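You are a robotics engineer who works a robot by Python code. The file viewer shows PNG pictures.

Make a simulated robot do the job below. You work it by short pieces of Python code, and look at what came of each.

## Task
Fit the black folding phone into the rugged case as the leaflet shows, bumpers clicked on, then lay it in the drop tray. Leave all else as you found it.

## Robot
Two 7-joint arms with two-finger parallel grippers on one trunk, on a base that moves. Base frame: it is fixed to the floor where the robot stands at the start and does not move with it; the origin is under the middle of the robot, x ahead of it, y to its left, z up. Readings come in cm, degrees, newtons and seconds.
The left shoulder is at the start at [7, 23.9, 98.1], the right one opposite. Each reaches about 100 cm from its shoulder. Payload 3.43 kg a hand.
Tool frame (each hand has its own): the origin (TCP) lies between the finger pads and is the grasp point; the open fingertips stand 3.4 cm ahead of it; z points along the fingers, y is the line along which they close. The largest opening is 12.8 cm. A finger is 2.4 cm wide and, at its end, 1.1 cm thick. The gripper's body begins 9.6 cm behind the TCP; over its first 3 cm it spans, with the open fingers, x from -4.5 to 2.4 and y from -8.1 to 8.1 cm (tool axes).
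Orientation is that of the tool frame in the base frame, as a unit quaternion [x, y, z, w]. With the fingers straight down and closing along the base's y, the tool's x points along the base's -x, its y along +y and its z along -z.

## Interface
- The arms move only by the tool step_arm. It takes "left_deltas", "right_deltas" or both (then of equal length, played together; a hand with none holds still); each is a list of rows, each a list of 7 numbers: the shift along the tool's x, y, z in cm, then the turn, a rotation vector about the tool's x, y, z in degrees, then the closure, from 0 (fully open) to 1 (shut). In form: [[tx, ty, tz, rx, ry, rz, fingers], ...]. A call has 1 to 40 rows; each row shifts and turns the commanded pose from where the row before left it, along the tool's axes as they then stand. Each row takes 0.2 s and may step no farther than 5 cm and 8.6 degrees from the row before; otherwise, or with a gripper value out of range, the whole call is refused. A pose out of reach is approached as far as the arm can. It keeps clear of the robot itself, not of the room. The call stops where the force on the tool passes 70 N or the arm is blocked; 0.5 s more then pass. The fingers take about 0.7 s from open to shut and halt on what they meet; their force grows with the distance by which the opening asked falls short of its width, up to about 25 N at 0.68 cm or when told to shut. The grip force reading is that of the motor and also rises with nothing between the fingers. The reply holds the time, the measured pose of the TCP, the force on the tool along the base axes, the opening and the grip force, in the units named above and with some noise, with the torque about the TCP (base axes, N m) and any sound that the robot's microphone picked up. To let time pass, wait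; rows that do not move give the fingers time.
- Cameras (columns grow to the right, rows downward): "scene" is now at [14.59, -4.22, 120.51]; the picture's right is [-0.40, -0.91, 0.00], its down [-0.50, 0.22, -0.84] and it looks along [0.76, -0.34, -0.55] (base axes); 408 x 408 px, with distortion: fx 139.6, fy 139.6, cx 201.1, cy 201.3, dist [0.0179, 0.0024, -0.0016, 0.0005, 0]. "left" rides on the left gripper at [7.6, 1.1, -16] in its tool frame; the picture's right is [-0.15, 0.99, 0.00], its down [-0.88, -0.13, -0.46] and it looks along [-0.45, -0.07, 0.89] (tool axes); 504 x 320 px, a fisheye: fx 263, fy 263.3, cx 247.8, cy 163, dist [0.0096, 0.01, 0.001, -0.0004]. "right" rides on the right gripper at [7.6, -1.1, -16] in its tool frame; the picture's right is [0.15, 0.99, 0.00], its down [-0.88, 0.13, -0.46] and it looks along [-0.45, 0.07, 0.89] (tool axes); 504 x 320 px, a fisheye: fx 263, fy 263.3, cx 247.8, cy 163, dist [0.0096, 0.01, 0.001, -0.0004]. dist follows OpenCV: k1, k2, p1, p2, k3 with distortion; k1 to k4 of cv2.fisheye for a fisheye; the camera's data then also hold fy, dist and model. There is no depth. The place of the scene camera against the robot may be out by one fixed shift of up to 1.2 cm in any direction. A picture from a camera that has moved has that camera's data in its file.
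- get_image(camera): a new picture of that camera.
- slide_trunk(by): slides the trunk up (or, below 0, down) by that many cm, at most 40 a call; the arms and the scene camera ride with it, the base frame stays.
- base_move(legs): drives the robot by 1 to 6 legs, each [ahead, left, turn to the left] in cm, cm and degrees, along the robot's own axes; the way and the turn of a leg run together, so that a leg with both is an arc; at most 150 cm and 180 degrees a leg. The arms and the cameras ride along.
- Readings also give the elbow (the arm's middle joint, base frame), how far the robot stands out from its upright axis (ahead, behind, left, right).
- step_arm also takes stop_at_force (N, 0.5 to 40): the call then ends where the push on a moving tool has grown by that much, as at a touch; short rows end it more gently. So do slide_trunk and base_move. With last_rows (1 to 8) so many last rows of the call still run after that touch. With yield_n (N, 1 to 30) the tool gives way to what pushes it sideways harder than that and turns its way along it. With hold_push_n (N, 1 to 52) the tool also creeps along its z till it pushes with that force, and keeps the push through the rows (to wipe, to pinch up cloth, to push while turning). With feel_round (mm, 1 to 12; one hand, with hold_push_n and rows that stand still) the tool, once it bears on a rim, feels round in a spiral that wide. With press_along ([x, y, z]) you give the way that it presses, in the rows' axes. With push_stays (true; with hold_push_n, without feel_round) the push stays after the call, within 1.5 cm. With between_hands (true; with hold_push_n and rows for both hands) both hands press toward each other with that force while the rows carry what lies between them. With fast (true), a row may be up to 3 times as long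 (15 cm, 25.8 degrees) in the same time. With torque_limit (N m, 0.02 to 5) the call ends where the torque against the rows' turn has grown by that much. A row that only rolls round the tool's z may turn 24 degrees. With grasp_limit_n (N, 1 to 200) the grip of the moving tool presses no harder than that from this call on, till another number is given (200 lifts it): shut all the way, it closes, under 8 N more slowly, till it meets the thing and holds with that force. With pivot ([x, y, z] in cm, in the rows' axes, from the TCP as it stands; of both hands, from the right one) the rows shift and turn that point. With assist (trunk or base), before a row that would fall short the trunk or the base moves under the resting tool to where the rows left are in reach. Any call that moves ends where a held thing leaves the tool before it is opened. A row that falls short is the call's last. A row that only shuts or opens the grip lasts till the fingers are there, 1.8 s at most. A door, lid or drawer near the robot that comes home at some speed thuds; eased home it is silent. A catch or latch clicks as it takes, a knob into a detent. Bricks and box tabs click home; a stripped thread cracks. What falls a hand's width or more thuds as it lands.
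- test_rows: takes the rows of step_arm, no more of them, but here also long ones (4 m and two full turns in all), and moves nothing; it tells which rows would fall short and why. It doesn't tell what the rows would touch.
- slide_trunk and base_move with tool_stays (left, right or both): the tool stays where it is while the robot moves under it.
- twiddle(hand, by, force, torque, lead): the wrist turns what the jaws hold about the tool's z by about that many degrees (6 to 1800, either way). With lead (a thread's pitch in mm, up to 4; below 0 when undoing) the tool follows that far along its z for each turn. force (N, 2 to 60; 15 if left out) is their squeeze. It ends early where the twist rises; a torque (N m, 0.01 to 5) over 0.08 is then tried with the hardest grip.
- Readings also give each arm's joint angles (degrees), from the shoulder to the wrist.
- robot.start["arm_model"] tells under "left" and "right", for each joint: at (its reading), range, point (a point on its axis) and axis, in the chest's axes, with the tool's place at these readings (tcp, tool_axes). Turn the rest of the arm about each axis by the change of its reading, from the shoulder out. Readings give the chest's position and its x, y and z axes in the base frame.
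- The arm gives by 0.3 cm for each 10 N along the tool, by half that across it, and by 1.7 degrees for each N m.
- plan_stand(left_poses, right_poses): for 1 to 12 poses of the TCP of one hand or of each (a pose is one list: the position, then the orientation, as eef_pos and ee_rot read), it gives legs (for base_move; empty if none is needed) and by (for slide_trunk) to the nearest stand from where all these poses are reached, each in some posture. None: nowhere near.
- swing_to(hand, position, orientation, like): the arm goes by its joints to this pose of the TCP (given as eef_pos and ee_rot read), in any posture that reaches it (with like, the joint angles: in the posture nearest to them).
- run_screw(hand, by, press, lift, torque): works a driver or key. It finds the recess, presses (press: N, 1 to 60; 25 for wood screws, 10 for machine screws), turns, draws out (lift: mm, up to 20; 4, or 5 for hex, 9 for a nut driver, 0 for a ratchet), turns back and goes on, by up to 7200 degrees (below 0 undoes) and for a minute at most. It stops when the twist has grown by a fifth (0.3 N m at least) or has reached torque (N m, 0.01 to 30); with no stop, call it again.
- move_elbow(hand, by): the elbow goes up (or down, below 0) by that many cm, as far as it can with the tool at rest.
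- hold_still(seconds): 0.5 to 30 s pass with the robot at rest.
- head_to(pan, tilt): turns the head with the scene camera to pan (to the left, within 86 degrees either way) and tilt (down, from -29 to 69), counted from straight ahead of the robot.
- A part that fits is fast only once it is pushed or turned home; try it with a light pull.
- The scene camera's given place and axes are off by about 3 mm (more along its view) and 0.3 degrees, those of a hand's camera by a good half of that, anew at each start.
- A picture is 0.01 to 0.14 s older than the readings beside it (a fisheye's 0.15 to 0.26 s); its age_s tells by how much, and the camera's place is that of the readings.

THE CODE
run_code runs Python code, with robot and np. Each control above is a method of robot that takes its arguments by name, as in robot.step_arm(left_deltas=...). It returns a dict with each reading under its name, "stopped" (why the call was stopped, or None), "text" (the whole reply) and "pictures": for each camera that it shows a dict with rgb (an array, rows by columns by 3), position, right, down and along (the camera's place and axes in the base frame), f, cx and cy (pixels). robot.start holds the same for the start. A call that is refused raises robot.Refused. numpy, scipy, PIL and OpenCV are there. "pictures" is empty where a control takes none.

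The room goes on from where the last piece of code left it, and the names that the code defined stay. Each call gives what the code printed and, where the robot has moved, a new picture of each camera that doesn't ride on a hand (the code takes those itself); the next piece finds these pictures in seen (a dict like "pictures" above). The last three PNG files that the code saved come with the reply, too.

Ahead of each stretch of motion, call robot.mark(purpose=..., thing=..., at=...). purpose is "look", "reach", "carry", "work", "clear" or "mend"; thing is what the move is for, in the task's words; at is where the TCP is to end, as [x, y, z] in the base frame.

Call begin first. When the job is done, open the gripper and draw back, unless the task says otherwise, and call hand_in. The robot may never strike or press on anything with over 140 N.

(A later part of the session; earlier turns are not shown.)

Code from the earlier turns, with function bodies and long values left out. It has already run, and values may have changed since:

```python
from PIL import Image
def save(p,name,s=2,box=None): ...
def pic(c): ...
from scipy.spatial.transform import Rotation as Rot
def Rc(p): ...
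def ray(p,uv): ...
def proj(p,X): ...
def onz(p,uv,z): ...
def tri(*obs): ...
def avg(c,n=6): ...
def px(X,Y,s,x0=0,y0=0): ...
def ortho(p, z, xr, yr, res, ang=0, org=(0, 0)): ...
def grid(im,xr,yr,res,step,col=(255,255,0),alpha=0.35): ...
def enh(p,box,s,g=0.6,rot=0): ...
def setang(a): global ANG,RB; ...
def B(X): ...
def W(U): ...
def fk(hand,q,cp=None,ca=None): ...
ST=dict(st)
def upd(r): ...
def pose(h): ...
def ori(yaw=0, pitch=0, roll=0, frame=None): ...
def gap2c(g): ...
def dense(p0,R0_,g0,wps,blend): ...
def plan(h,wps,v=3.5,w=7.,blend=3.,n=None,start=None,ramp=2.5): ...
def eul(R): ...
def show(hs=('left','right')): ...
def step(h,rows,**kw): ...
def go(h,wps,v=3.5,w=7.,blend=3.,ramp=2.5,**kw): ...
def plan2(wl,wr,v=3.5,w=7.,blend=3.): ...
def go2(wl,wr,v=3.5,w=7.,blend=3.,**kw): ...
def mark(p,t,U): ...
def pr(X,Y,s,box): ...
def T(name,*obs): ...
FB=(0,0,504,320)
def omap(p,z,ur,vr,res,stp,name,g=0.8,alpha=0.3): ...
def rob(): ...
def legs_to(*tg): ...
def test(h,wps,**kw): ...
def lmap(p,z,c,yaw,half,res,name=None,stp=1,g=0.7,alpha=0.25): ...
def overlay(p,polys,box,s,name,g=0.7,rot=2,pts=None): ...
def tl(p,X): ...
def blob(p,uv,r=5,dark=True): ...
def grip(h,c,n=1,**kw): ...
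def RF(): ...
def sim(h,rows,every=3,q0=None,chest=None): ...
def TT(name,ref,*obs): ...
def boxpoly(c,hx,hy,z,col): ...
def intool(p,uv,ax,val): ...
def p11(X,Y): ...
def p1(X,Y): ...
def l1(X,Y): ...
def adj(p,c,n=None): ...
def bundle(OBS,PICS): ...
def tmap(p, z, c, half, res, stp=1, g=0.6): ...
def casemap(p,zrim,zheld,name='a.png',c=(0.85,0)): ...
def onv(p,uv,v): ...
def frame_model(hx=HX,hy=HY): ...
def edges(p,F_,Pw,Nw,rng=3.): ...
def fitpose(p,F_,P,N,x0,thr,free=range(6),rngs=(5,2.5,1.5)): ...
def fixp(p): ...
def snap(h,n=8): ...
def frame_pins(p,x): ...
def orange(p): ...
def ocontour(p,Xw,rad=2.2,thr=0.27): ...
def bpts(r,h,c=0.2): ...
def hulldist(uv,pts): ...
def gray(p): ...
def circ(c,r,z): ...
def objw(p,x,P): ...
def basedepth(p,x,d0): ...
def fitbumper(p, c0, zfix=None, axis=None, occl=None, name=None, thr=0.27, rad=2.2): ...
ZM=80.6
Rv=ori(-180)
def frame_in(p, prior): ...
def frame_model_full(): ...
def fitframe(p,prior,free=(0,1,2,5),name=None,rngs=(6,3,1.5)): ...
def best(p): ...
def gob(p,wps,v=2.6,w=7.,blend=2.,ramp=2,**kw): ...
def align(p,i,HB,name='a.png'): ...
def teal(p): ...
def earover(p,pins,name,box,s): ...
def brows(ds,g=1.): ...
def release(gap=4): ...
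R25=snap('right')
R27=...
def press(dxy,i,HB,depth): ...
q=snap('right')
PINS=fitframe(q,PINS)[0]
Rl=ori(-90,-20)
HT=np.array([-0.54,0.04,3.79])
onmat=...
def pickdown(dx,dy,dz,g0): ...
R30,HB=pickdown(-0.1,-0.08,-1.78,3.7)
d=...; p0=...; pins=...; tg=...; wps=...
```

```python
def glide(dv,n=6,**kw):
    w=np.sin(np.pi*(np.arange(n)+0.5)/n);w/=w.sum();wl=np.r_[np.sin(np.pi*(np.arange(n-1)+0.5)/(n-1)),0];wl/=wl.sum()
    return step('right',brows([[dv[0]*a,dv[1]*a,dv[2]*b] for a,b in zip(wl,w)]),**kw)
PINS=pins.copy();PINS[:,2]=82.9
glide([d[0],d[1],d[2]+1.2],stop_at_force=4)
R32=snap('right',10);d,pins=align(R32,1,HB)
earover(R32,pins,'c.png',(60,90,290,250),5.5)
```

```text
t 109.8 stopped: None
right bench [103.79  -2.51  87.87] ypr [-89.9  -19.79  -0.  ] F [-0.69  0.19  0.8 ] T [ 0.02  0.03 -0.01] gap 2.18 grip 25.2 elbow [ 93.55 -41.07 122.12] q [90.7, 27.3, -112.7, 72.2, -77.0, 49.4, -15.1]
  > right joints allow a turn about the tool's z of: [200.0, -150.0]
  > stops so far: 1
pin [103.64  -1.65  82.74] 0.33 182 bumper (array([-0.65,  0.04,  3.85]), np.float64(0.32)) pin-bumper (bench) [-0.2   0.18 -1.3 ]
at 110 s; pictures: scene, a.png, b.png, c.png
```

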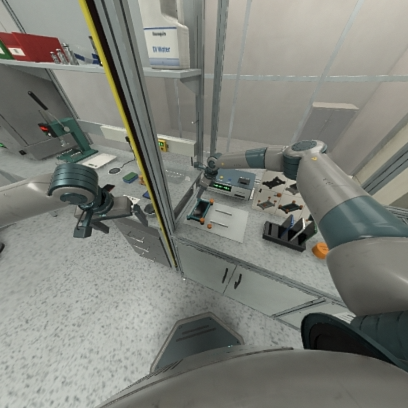

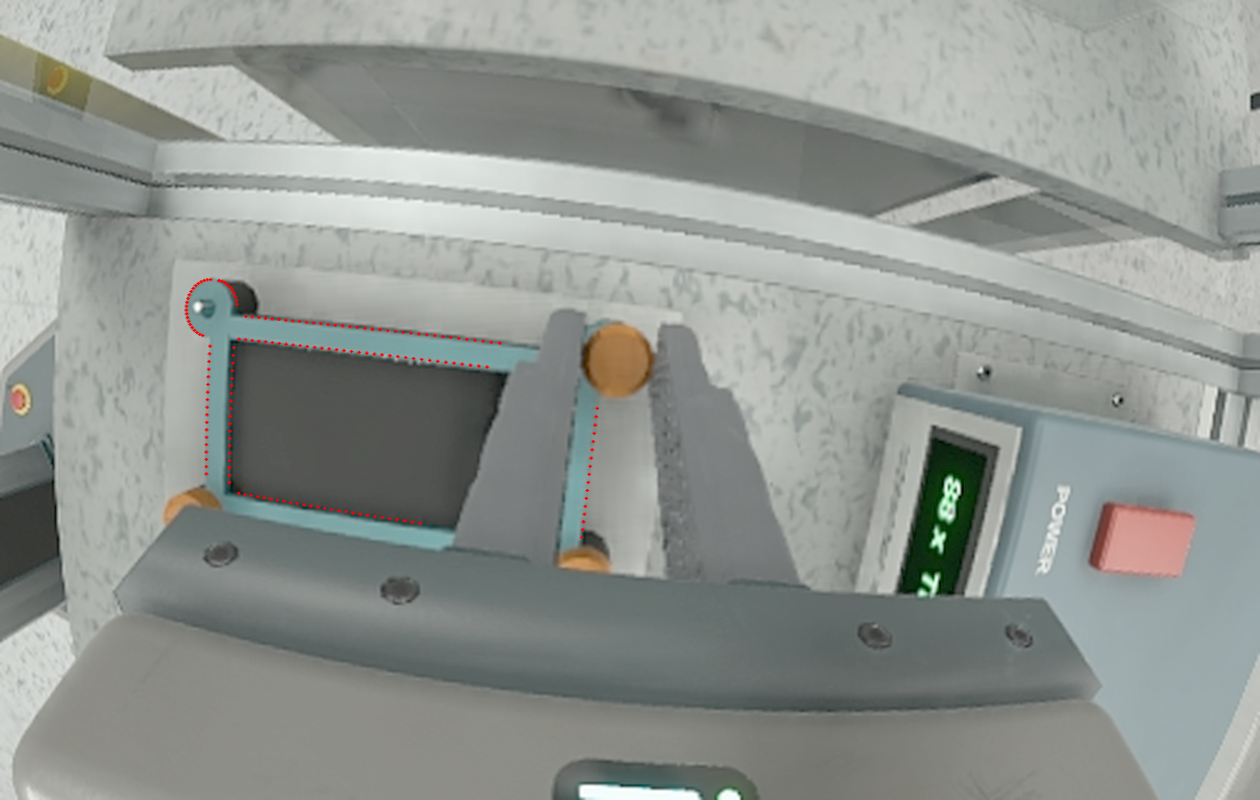

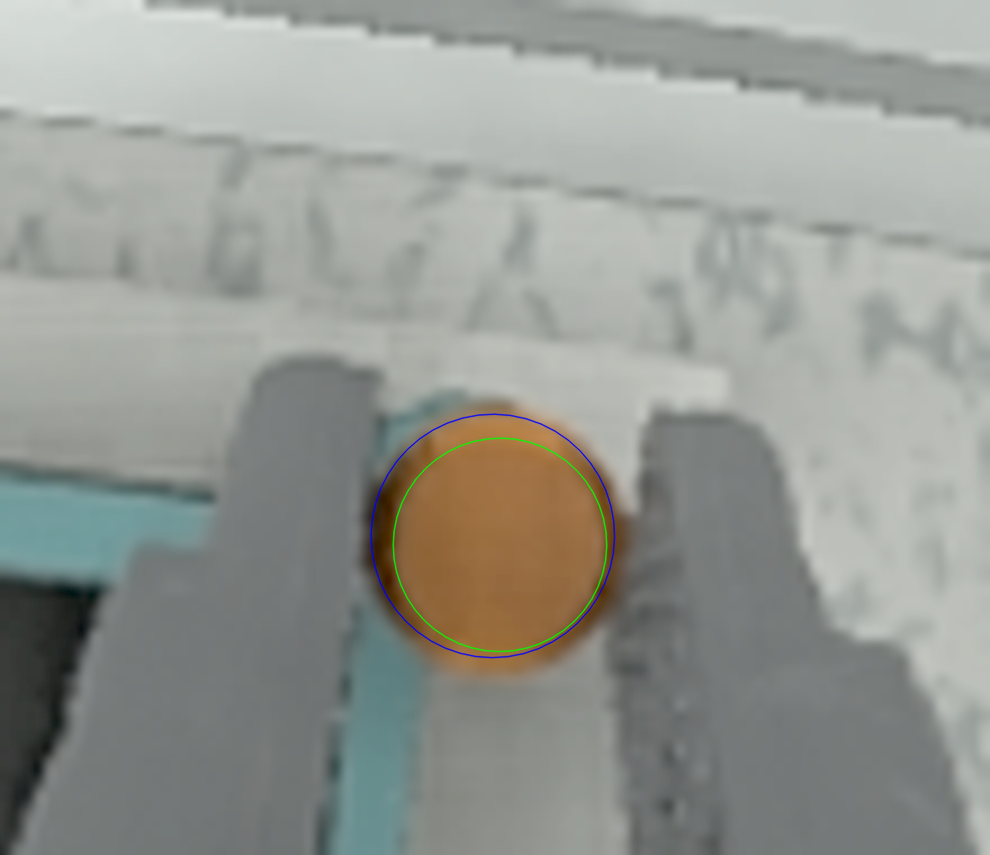

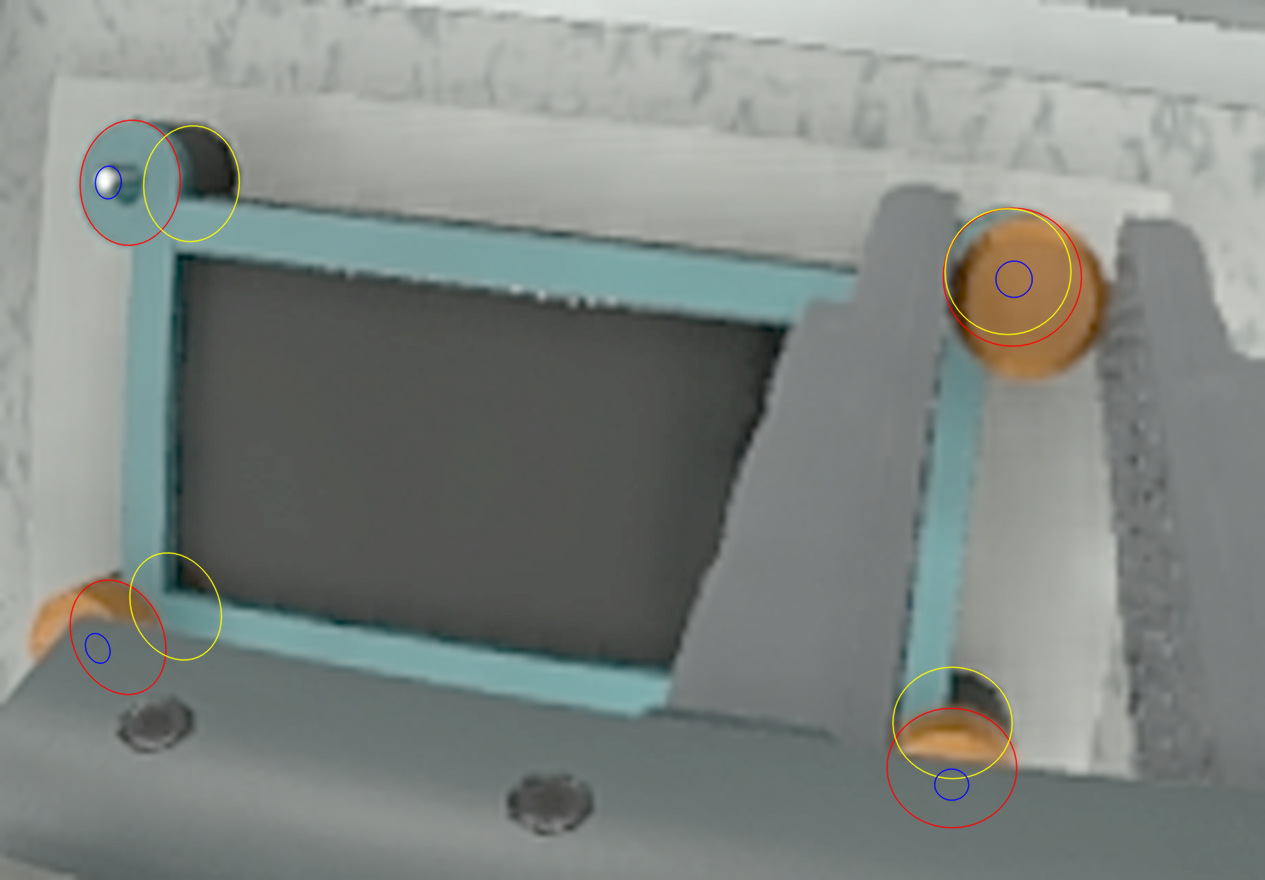

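```python
step('right',brows([[-0.11,0.1,-0.17],[-0.1,0.09,-0.17]]))
R33=snap('right',10);d,pins=align(R33,1,HB)
if np.hypot(d[0],d[1])<0.16:
    mark('work','bumper',B(tg));ps=press([0.7*d[0],0.7*d[1]],1,HB,-d[2])
```

```text
t 110.6 stopped: None
right bench [103.46  -2.34  87.57] ypr [-89.93 -19.81   0.16] F [ 0.09 -0.29  0.2 ] T [-0.01  0.01  0.  ] gap 2.18 grip 25.3 elbow [ 93.43 -40.73 121.89] q [90.5, 27.1, -112.9, 72.3, -77.3, 49.1, -14.6]
  > right joints allow a turn about the tool's z of: [200.0, -150.0]
  > stops so far: 1
pin [103.53  -1.52  82.75] 0.35 154 bumper (array([-0.64,  0.03,  3.85]), np.float64(0.23)) pin-bumper (bench) [-0.07  0.02 -1.01]
t 113.3 stopped: stopped in row 11 (right hand): the force on the tool changed by as much as was asked; the commanded pose now lies on the row's line, as far along as the tool got
right bench [103.62  -2.44  86.66] ypr [-89.86 -19.99   0.14] F [ 0.37 -1.46  0.5 ] T [-0.03 -0.02  0.  ] gap 2.18 grip 24.9 elbow [ 93.58 -40.93 121.57] q [89.7, 27.1, -112.8, 72.0, -77.8, 48.4, -14.6]
  > right joints allow a turn about the tool's z of: [200.0, -150.0]
  > heard: snap
  > stops so far: 1
  > stopped in row 11 (right hand): the force on the tool changed by as much as was asked; the commanded pose now lies on the row's line, as far along as the tool got
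pin [103.55  -1.64  82.95] 0.36 152 bumper (array([-0.64,  0.03,  3.85]), np.float64(0.24)) pin-bumper (bench) [-0.04  0.05  0.01]
[103.56  -2.42  86.78]
t 114.4 stopped: None
right bench [103.57  -2.43  86.86] ypr [-89.77 -19.97   0.16] F [-0.8 -1.1 -2.8] T [-0.   -0.09  0.04] gap 2.18 grip 25.0 elbow [ 93.55 -40.59 121.34] q [89.8, 27.1, -112.8, 72.2, -77.9, 48.5, -14.5]
  > left_mean force: [-0.23, -0.13, 0.01]
  > right_mean force: [-1.08, -0.11, -3.01]
  > right joints allow a turn about the tool's z of: [200.0, -150.0]
  > stops so far: 1
pin [103.58  -1.61  82.9 ] 0.4 154 bumper (array([-0.64,  0.02,  3.85]), np.float64(0.24)) pin-bumper (bench) [-0.03  0.05 -0.03]
[103.58  -2.37  86.77]
at 114 s; pictures: scene, b.png, a.png, c.png
```

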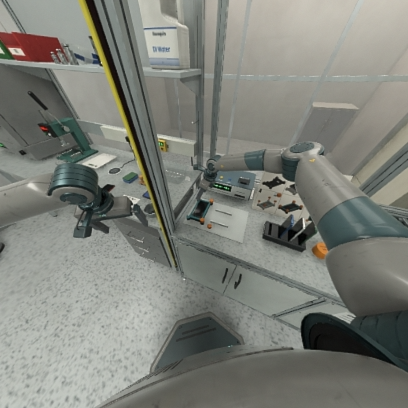

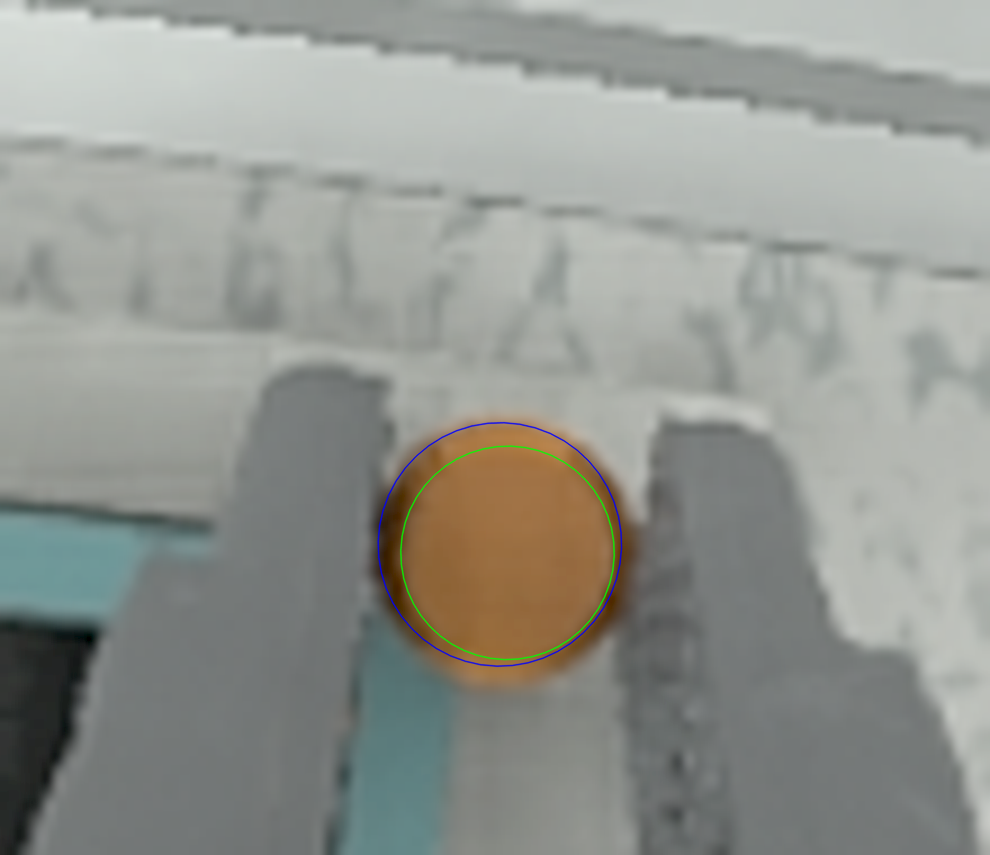

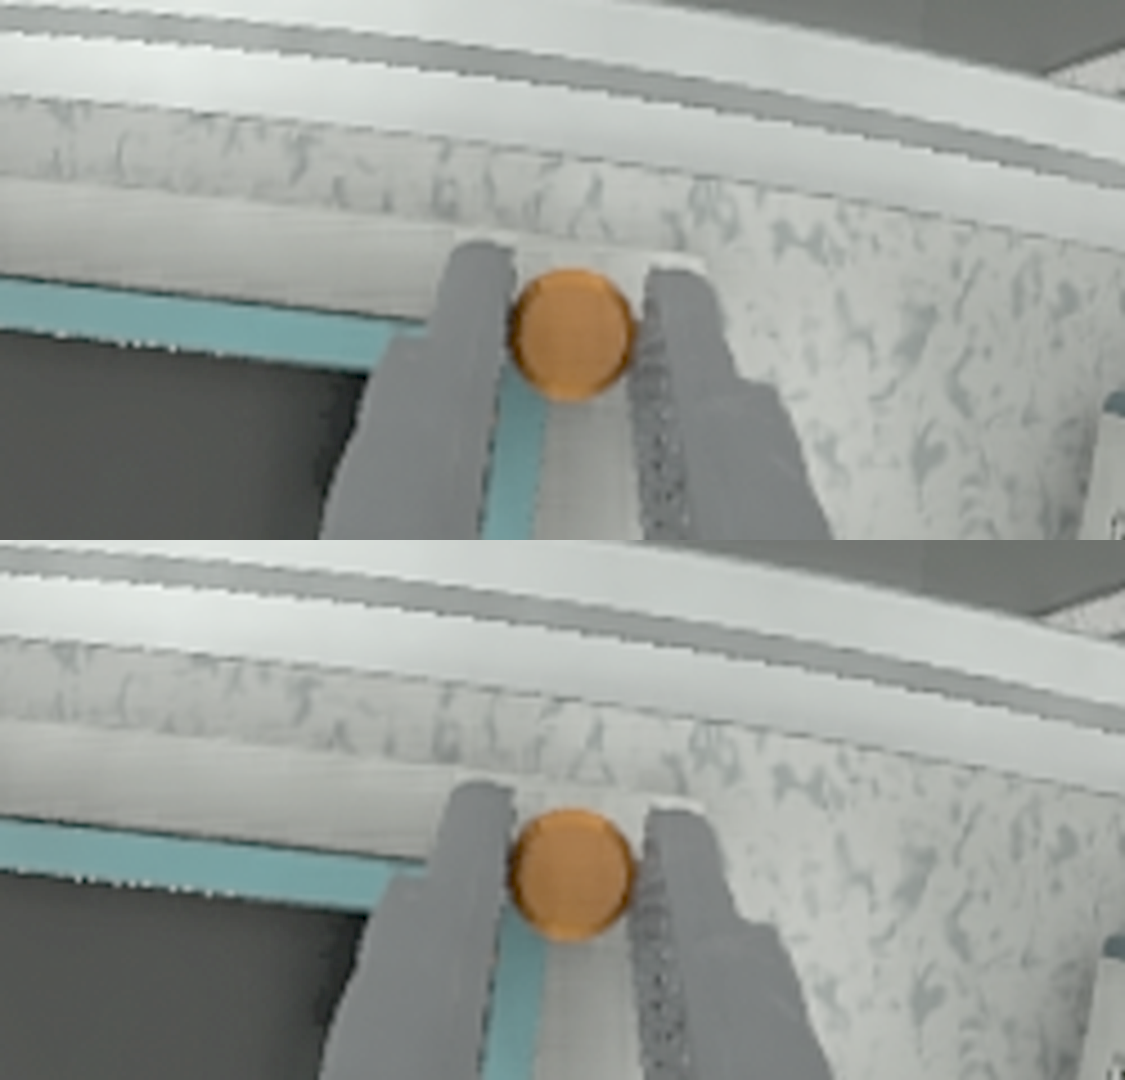

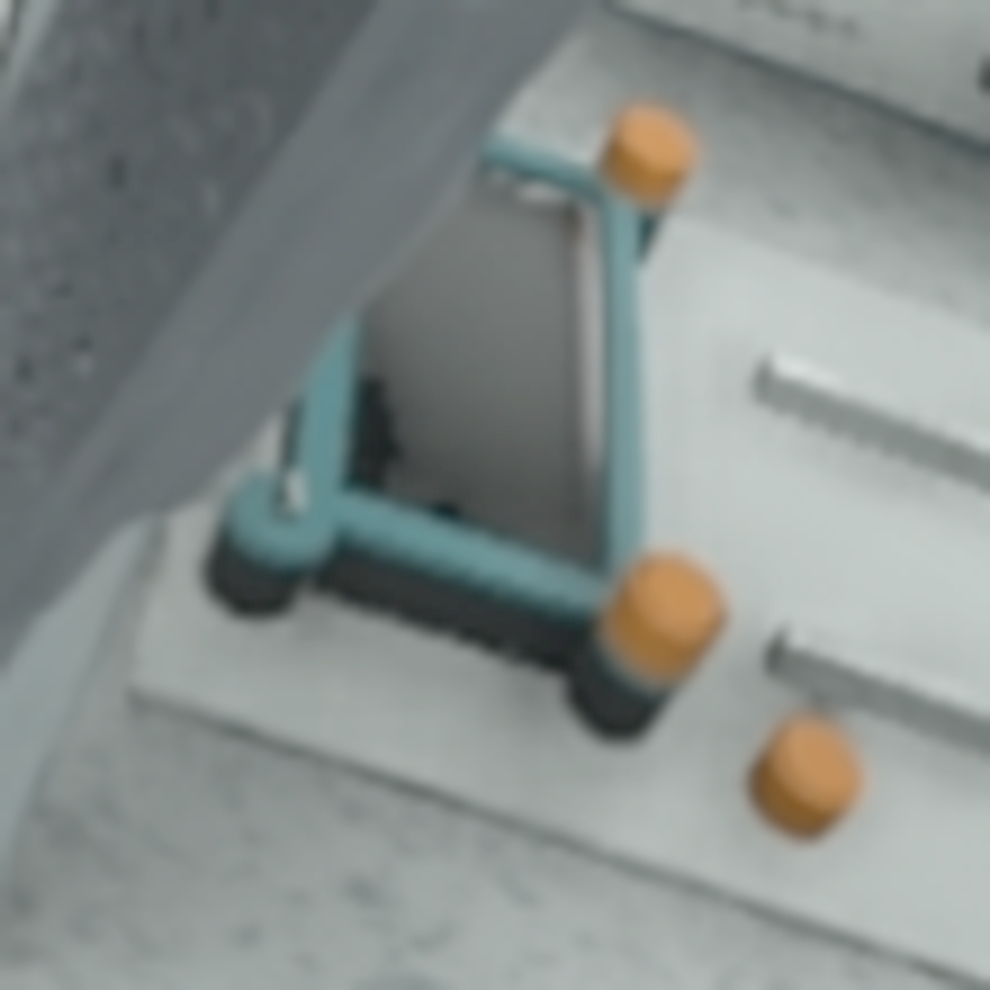

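```python
print('rail edge',B(onz(R25,px(452,222,2.5),81.95)),B(onz(R25,px(762,261,2.5),81.95)))
release(3.4)
q=snap('right');PINS=fitframe(q,PINS)[0];PINS[:,2]=82.9;print(PINS)
tg=W([87.15,-14.53,ZM])-Rl@HT
mark('reach','bumper',B(tg))
p0,R0_=best(q)
wps=[(p0+W([0,-0.4,2.9]),Rl),(tg+[0,0,5.2],Rl),(tg+[0,0,1.9],Rl)]
if test('right',wps):
    gob(q,wps,v=3,blend=[1.0,1.6])
    R34=snap('right')
    cb=fitbumper(R34,onmat(R34,(87.2,-14.53)),True,name='b.png');c2=fitbumper(R34,cb[0]);print(cb,c2,'to go',B(R34['Rt']@(cb[0]-HT)),B(R34['Rt']@(c2[0]-HT)))
    enh(R34,FB,2.5,0.55,0).save('a.png')
```

```text
rail edge [ 90.49 -13.98  81.95] [ 90.59 -23.82  81.95]
t 115.3 stopped: None
right bench [103.51  -2.31  86.69] ypr [-89.87 -19.92  -0.18] F [0.16 0.16 0.7 ] T [ 0.03 -0.    0.02] gap 3.39 grip 0.0 elbow [ 93.61 -40.82 121.12] q [89.5, 26.9, -112.7, 71.7, -77.7, 48.6, -14.8]
  > right joints allow a turn about the tool's z of: [200.0, -150.0]
  > stops so far: 1
[[103.66  -9.95  82.9 ]
 [103.5   -1.63  82.9 ]
 [ 87.98 -10.25  82.9 ]
 [ 87.83  -1.93  82.9 ]]
10 every row is in reach
t 118.1 stopped: None
right bench [ 87.06 -15.44  85.95] ypr [-90.04 -20.16   0.25] F [-0.13 -0.25 -0.6 ] T [-0.03  0.    0.01] gap 3.39 grip 0.1 elbow [ 94.23 -52.27 124.58] q [95.6, 42.4, -122.6, 117.7, -111.3, 44.3, 27.7]
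  > right joints allow a turn about the tool's z of: [150.0, -210.0]
  > stops so far: 1
(array([-1.34,  0.27,  5.35]), np.float64(0.13)) (array([-1.27,  0.26,  5.17]), np.float64(0.12)) to go [ 0.24 -0.21 -1.73] [ 0.23 -0.21 -1.55]
at 118 s; pictures: scene, b.png, a.png
```

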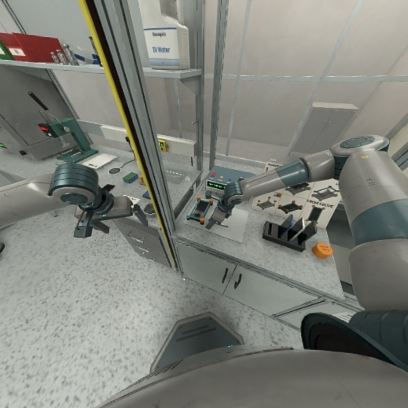

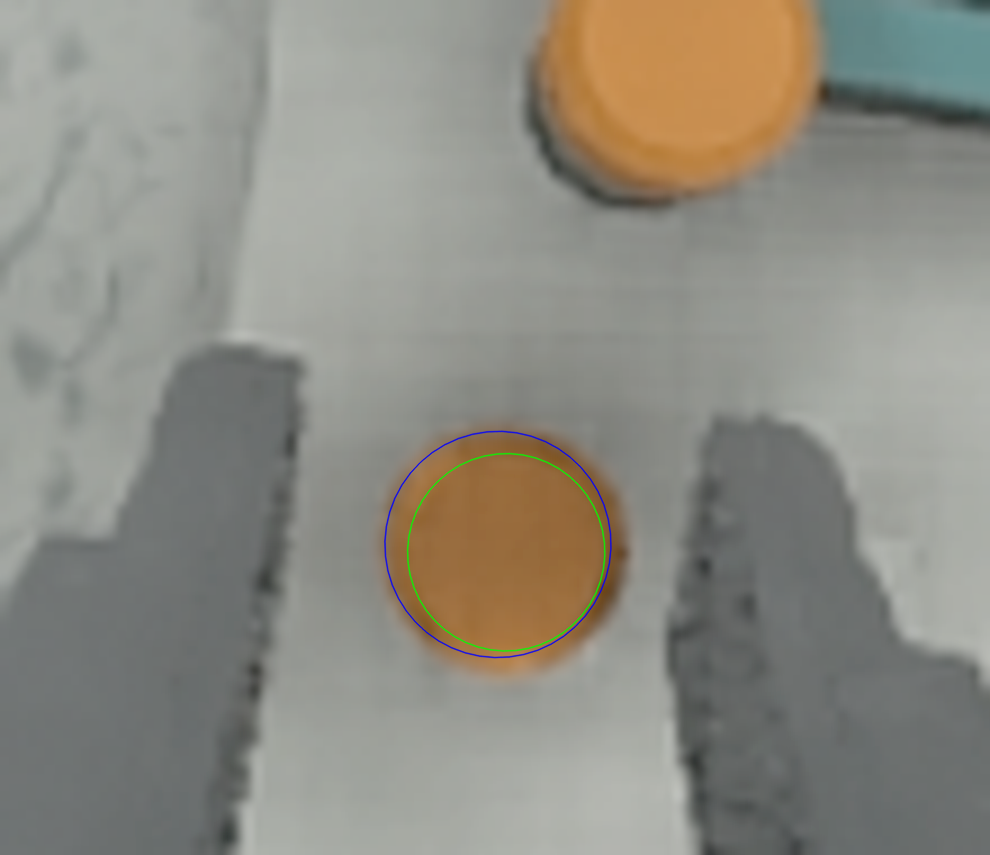

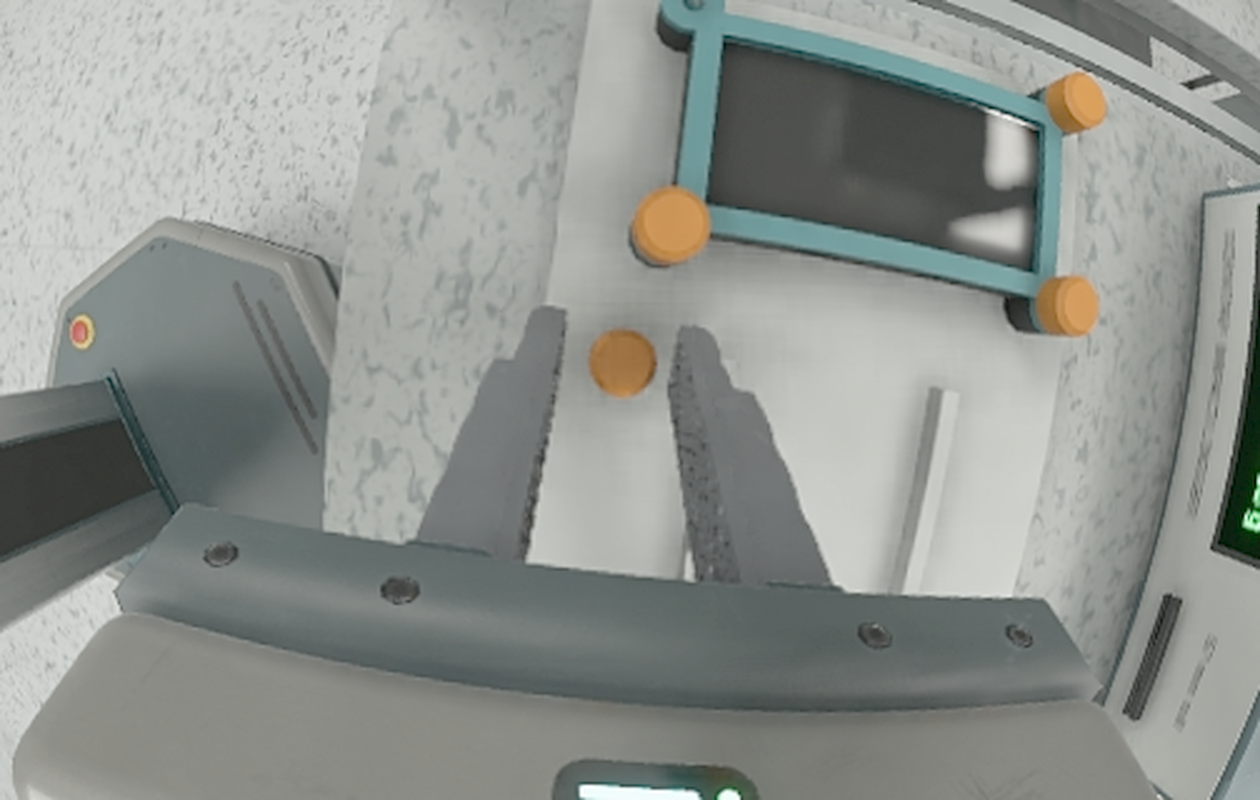

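```python
R35,HB=pickdown(0.16,-0.15,-1.62,3.4)
if abs(ST['right_finger_gap']-2.2)<0.15:
    tg=W([87.83,-1.9,82.9])-Rl@HB
    mark('carry','bumper',B(tg))
    p0=best(R35)[0]
    wps=[(p0+[0,0,5.4],Rl),(tg+[0,0,3.0],Rl),(tg+[0,0,1.4],Rl)]
    if test('right',wps):
        gob(R35,wps,v=2.0,blend=[1.1,0.8])
        R36=snap('right',10);d,pins=align(R36,3,HB)
        earover(R36,pins,'c.png',(210,100,440,260),5.5)
```

```text
t 119.7 stopped: None
right bench [ 87.13 -15.41  84.48] ypr [-90.   -20.05   0.02] F [ 0.15 -0.79 -0.6 ] T [ 0.03 -0.02 -0.01] gap 2.15 grip 25.0 elbow [ 94.57 -52.32 123.2 ] q [93.5, 42.1, -122.6, 116.4, -112.8, 43.6, 27.7]
  > right joints allow a turn about the tool's z of: [160.0, -210.0]
  > stops so far: 1
(array([-0.59,  0.04,  3.74]), np.float64(0.16)) (array([-0.61,  0.04,  3.8 ]), np.float64(0.17))
8 every row is in reach
t 122.7 stopped: None
right bench [87.93 -2.67 88.13] ypr [-90.03 -20.07   0.18] F [ 0.07  0.44 -0.1 ] T [0.01 0.01 0.04] gap 2.15 grip 24.7 elbow [ 93.29 -40.92 125.28] q [95.5, 27.0, -117.7, 101.2, -98.8, 45.5, 22.7]
  > right joints allow a turn about the tool's z of: [150.0, -190.0]
  > stops so far: 1
pin [87.99 -1.79 83.05] 0.29 142 bumper (array([-0.61,  0.03,  3.77]), np.float64(0.18)) pin-bumper (bench) [-0.1   0.11 -1.43]
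at 123 s; pictures: scene, a.png, b.png, c.png
```

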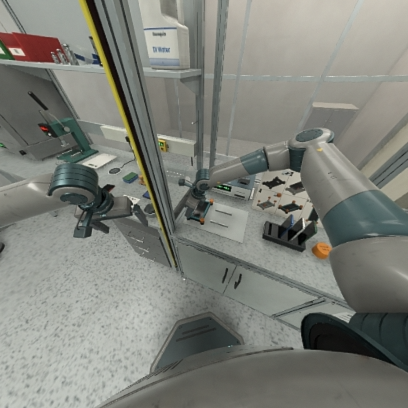

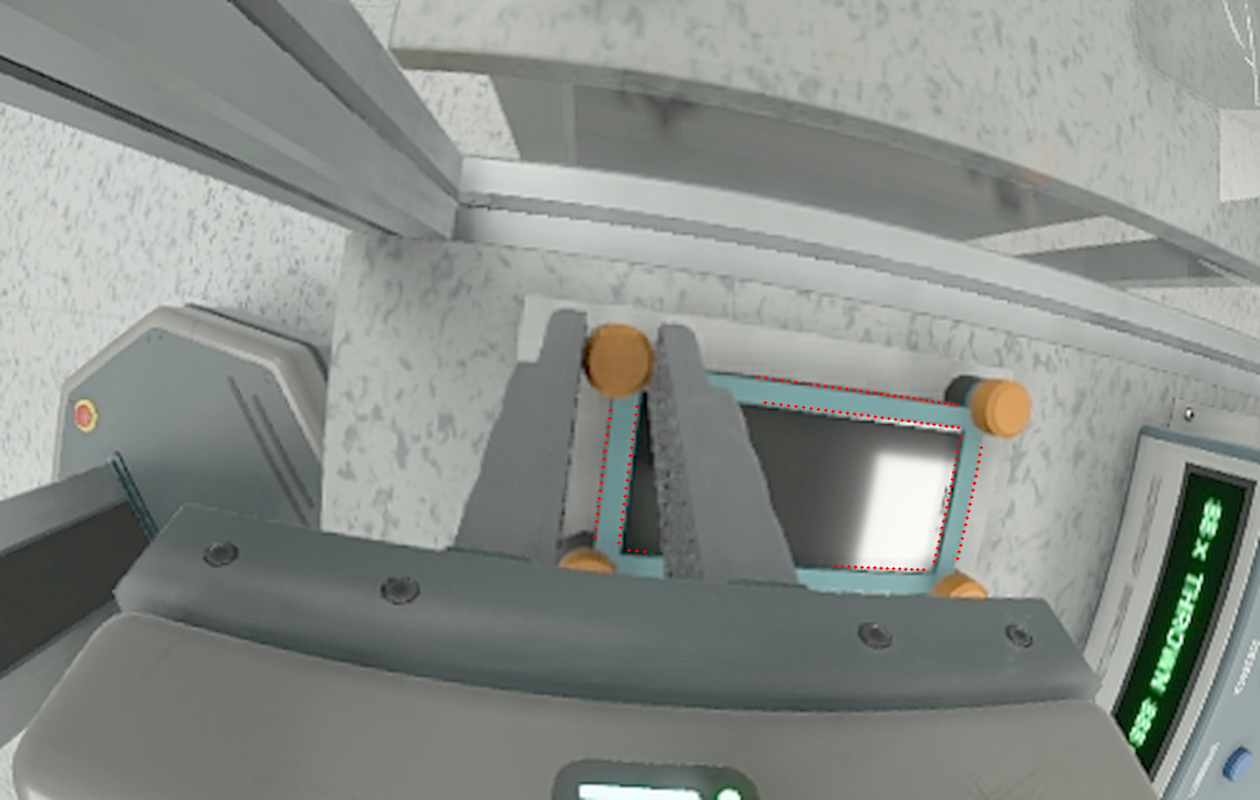

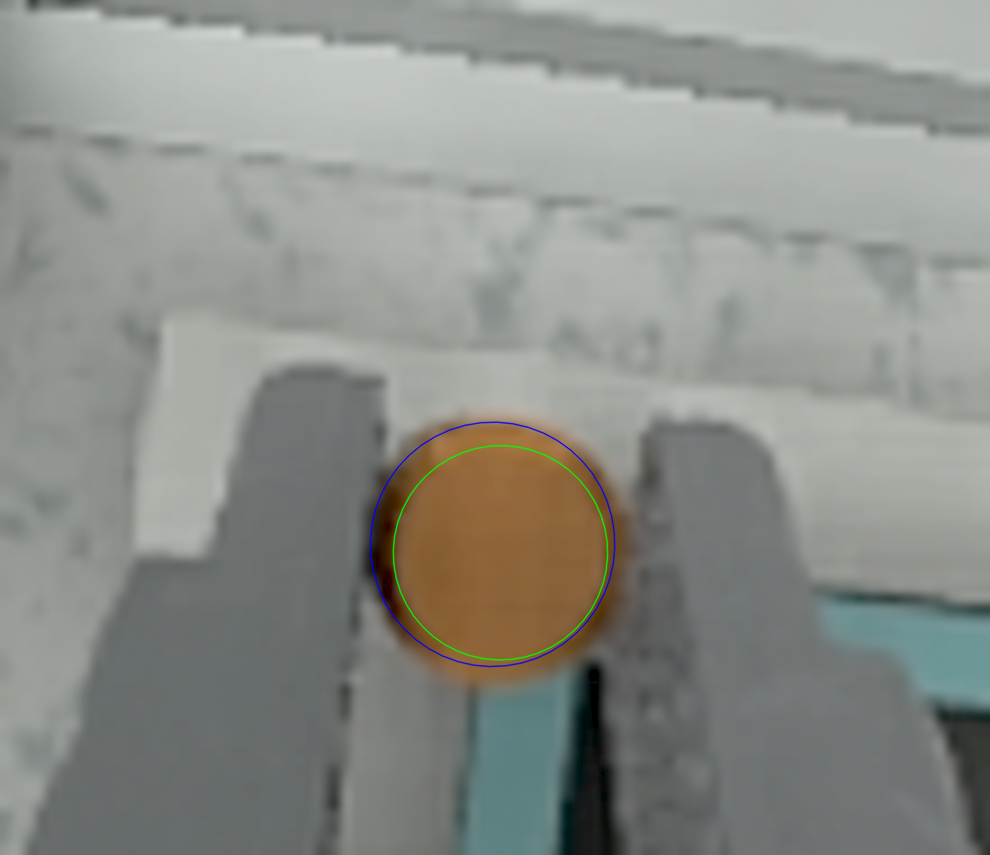

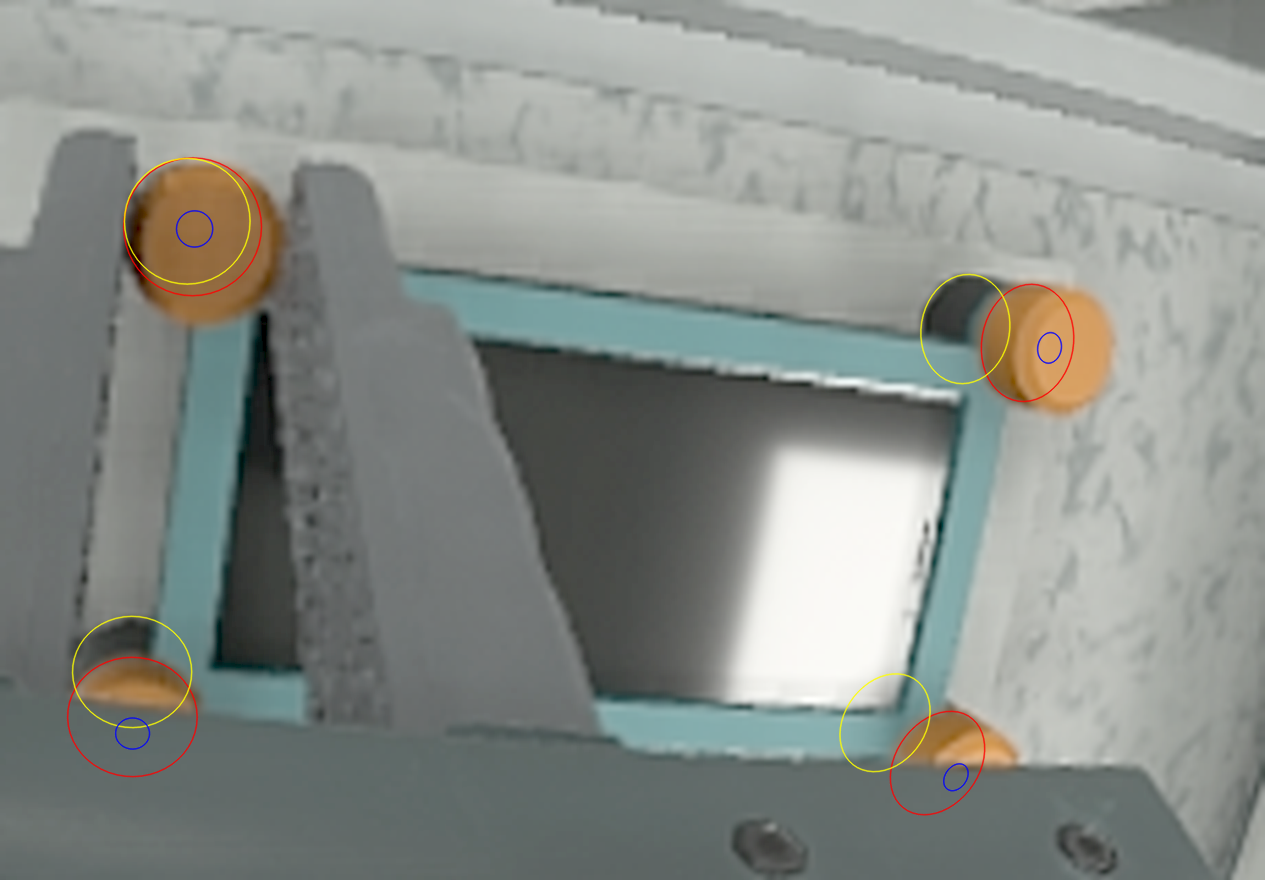

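```python
step('right',brows([[-0.04,0.03,-0.22],[-0.03,0.03,-0.22]]))
R37=snap('right',10);d,pins=align(R37,3,HB);e=d[:2]-[-0.035,0.05]
if np.hypot(*e)<0.16:
    mark('work','bumper',B(tg));ps=press(0.7*e,3,HB,-d[2])
```

```text
t 123.5 stopped: None
right bench [87.85 -2.44 87.55] ypr [-90.   -20.05   0.02] F [-0.76 -0.25 -0.4 ] T [-0.03  0.   -0.02] gap 2.15 grip 24.9 elbow [ 93.58 -40.7  124.81] q [94.9, 26.8, -117.8, 101.0, -99.3, 45.3, 22.9]
  > right joints allow a turn about the tool's z of: [150.0, -190.0]
  > stops so far: 1
pin [87.9 -1.8 82.9] 0.24 136 bumper (array([-0.61,  0.04,  3.77]), np.float64(0.19)) pin-bumper (bench) [-0.02  0.06 -0.98]
t 126.5 stopped: stopped in row 12 (right hand): the force on the tool changed by as much as was asked; the commanded pose now lies on the row's line, as far along as the tool got
right bench [87.81 -2.67 86.54] ypr [-90.04 -20.16   0.25] F [ 2.56 -0.74  0.  ] T [0.01 0.06 0.05] gap 2.15 grip 24.7 elbow [ 93.56 -40.78 123.93] q [93.8, 26.8, -117.8, 100.5, -100.9, 44.8, 23.4]
  > right joints allow a turn about the tool's z of: [150.0, -190.0]
  > heard: snap
  > stops so far: 1
  > stopped in row 12 (right hand): the force on the tool changed by as much as was asked; the commanded pose now lies on the row's line, as far along as the tool got
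pin [87.87 -1.86 82.92] 0.26 124 bumper (array([-0.61,  0.03,  3.77]), np.float64(0.18)) pin-bumper (bench) [-0.1   0.02  0.16]
[87.92 -2.61 86.5 ]
t 127.5 stopped: None
right bench [87.73 -2.66 86.85] ypr [-89.88 -20.17  -0.14] F [ 0.41  0.03 -2.5 ] T [0.06 0.09 0.  ] gap 2.15 grip 25.3 elbow [ 93.24 -41.11 124.12] q [93.8, 26.9, -117.6, 100.7, -100.3, 44.9, 23.1]
  > left_mean force: [0.04, -0.13, 0.19]
  > right_mean force: [0.09, -0.04, -2.69]
  > right joints allow a turn about the tool's z of: [150.0, -190.0]
  > stops so far: 1
pin [87.75 -1.8  82.94] 0.27 123 bumper (array([-0.61,  0.03,  3.77]), np.float64(0.18)) pin-bumper (bench) [-0.09  0.03 -0.01]
[87.81 -2.56 86.7 ]
at 128 s; pictures: scene, b.png, a.png, c.png
```

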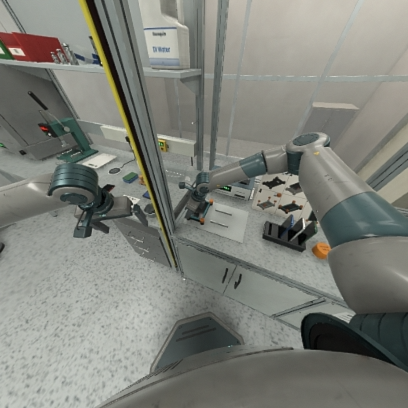

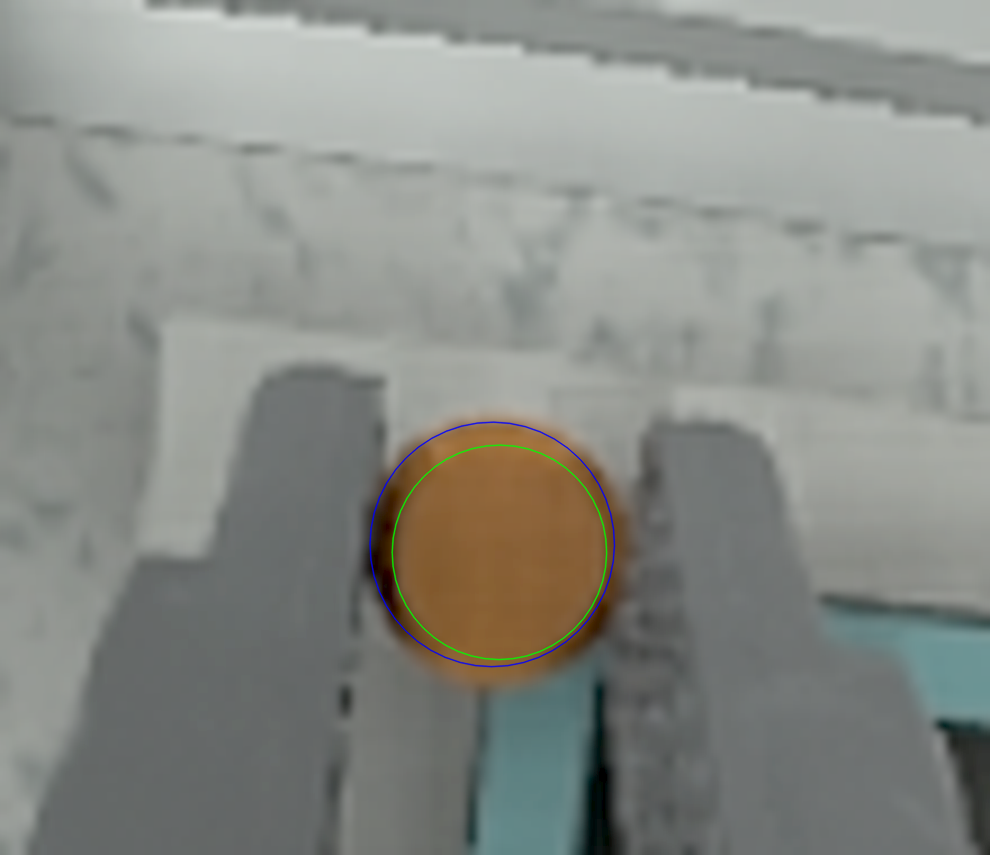

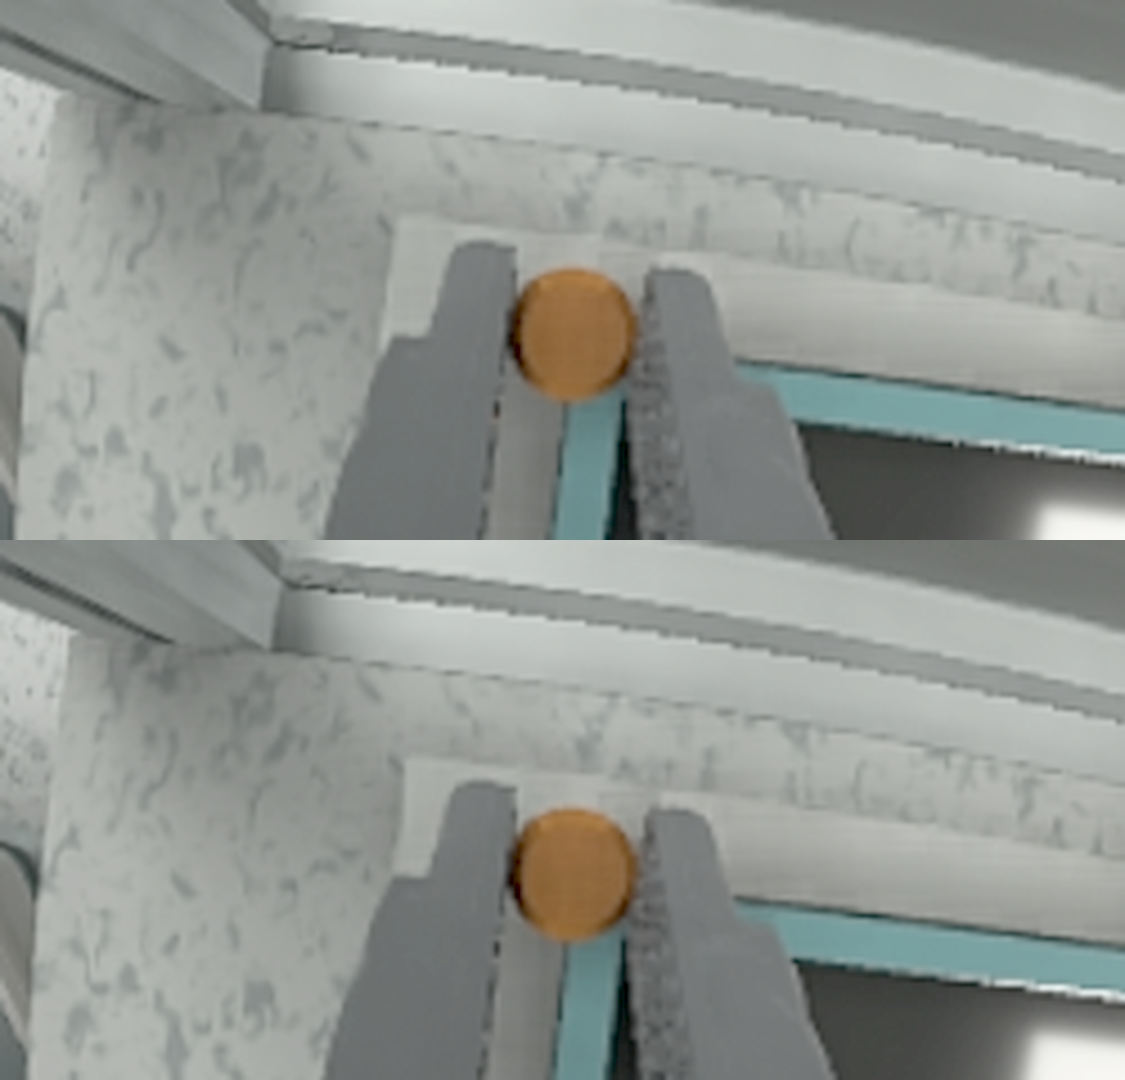

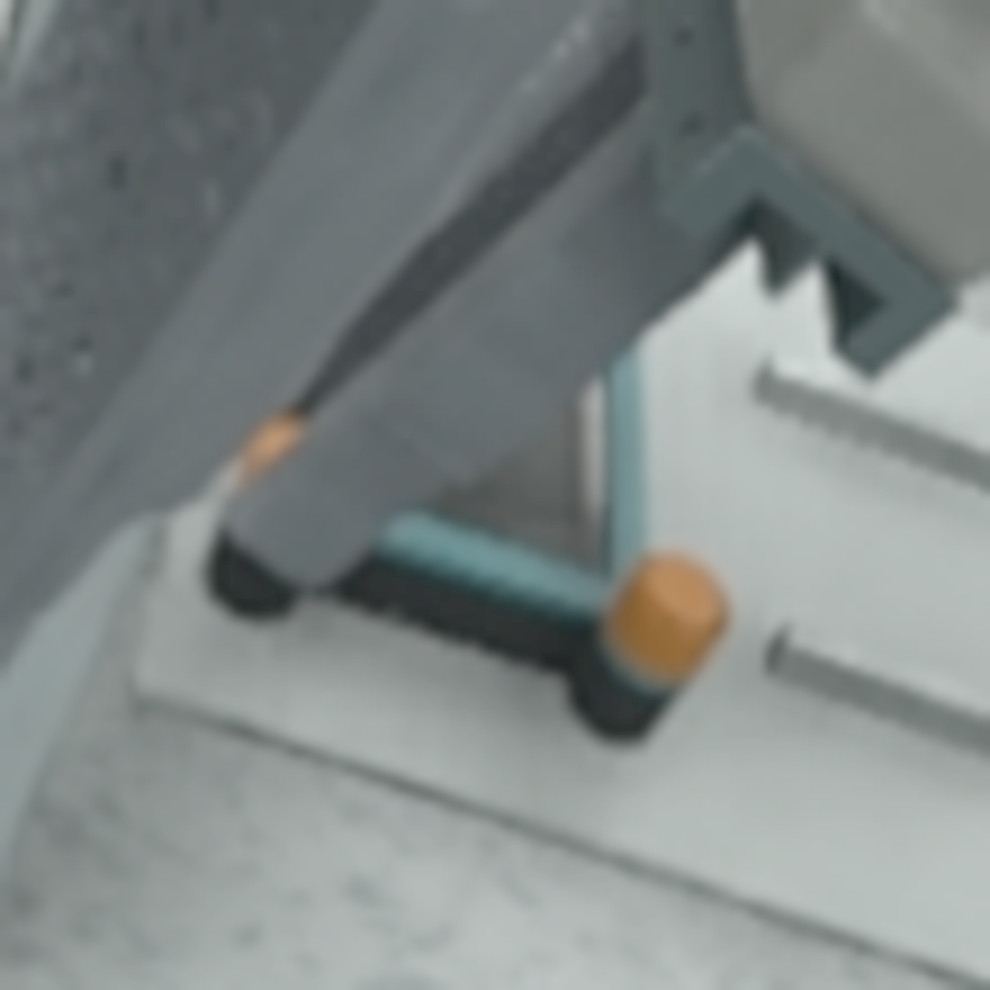

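```python
release(4.0)
q=snap('right');PINS=fitframe(q,PINS)[0];PINS[:,2]=82.9;print(PINS)
cc=PINS.mean(0);ex=PINS[0]+PINS[1]-PINS[2]-PINS[3];yc=np.degrees(np.arctan2(ex[1],ex[0]));print(cc,yc)
HP=np.array([[x,y,z] for x in(-2.4,2.4) for y in(-6.7,6.7) for z in(-9.6,-14.5)]+[[x,y,z] for x,z in[(10.3,-18),(8.9,-15.3)] for y in(-3,0.8)]+[[-4.5,y,-10] for y in(-2.5,2.5)])
def sweep(rows,start):
    P,R=start;P=P.copy();out=[]
    for r_ in rows:
        P=P+R@np.array(r_[:3]);R=R@Rot.from_rotvec(np.radians(r_[3:6])).as_matrix();g=12.8*(1-r_[6])/2
        X=B(HP@R.T+P);tips=B(np.array([[x,s*(g+1.1),3.4] for x in(-1.2,1.2) for s in(1,-1)])@R.T+P)
        out.append([X[:,1].max(),tips[:,2].min(),*B(P)])
    return np.array(out)
Rk=ori(-180+yc);p0,R0_=best(q)
wps=[(p0+W([0,-0.5,2.8]),Rl),(W([92.5,-6.0,89.3]),ori(-135,-9,-5),gap2c(7)),(W([cc[0]-0.5,cc[1],88.6]),Rk,gap2c(9.4)),(W([cc[0]-0.5,cc[1],87]),Rk)]
rows=plan('right',wps,2.6,8,[0.8,2,0.8],start=best(q),ramp=2);print(sweep(rows,best(q)));print(robot.test_rows(right_deltas=rows)['text'])
```

```text
t 128.4 stopped: None
right bench [87.81 -2.53 86.47] ypr [-90.05 -20.1   -0.08] F [ 0.22 -0.03  0.6 ] T [0.01 0.   0.02] gap 3.97 grip 0.0 elbow [ 93.25 -40.67 123.96] q [93.6, 26.7, -117.7, 100.5, -100.5, 44.9, 23.2]
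  > right joints allow a turn about the tool's z of: [150.0, -190.0]
  > stops so far: 1
[[103.69  -9.97  82.9 ]
 [103.54  -1.65  82.9 ]
 [ 88.01 -10.24  82.9 ]
 [ 87.87  -1.92  82.9 ]]
[95.78 -5.94 82.9 ] 0.9809783670664002
[[ 0.79 83.51 87.79 -2.72 87.12]
 [ 0.4  85.4  87.9  -3.12 89.  ]
 [ 0.76 85.6  88.57 -3.58 89.29]
 [ 0.96 85.52 89.38 -4.08 89.29]
 [ 1.   85.46 90.2  -4.59 89.29]
 [ 0.86 85.41 91.02 -5.08 89.29]
 [ 0.63 85.34 91.8  -5.49 89.26]
 [ 0.34 85.27 92.52 -5.76 89.2 ]
 [ 0.02 85.23 93.06 -5.9  89.12]
 [ 0.08 85.19 93.58 -5.96 89.02]
 [ 0.47 85.16 94.08 -5.97 88.9 ]
 [ 0.71 85.16 94.57 -5.96 88.78]
 [ 0.8  85.1  94.96 -5.95 88.57]
 [ 0.8  84.25 95.28 -5.94 87.65]
 [ 0.8  83.6  95.28 -5.94 87.  ]]
every row is in reach
at 128 s; pictures: scene
```

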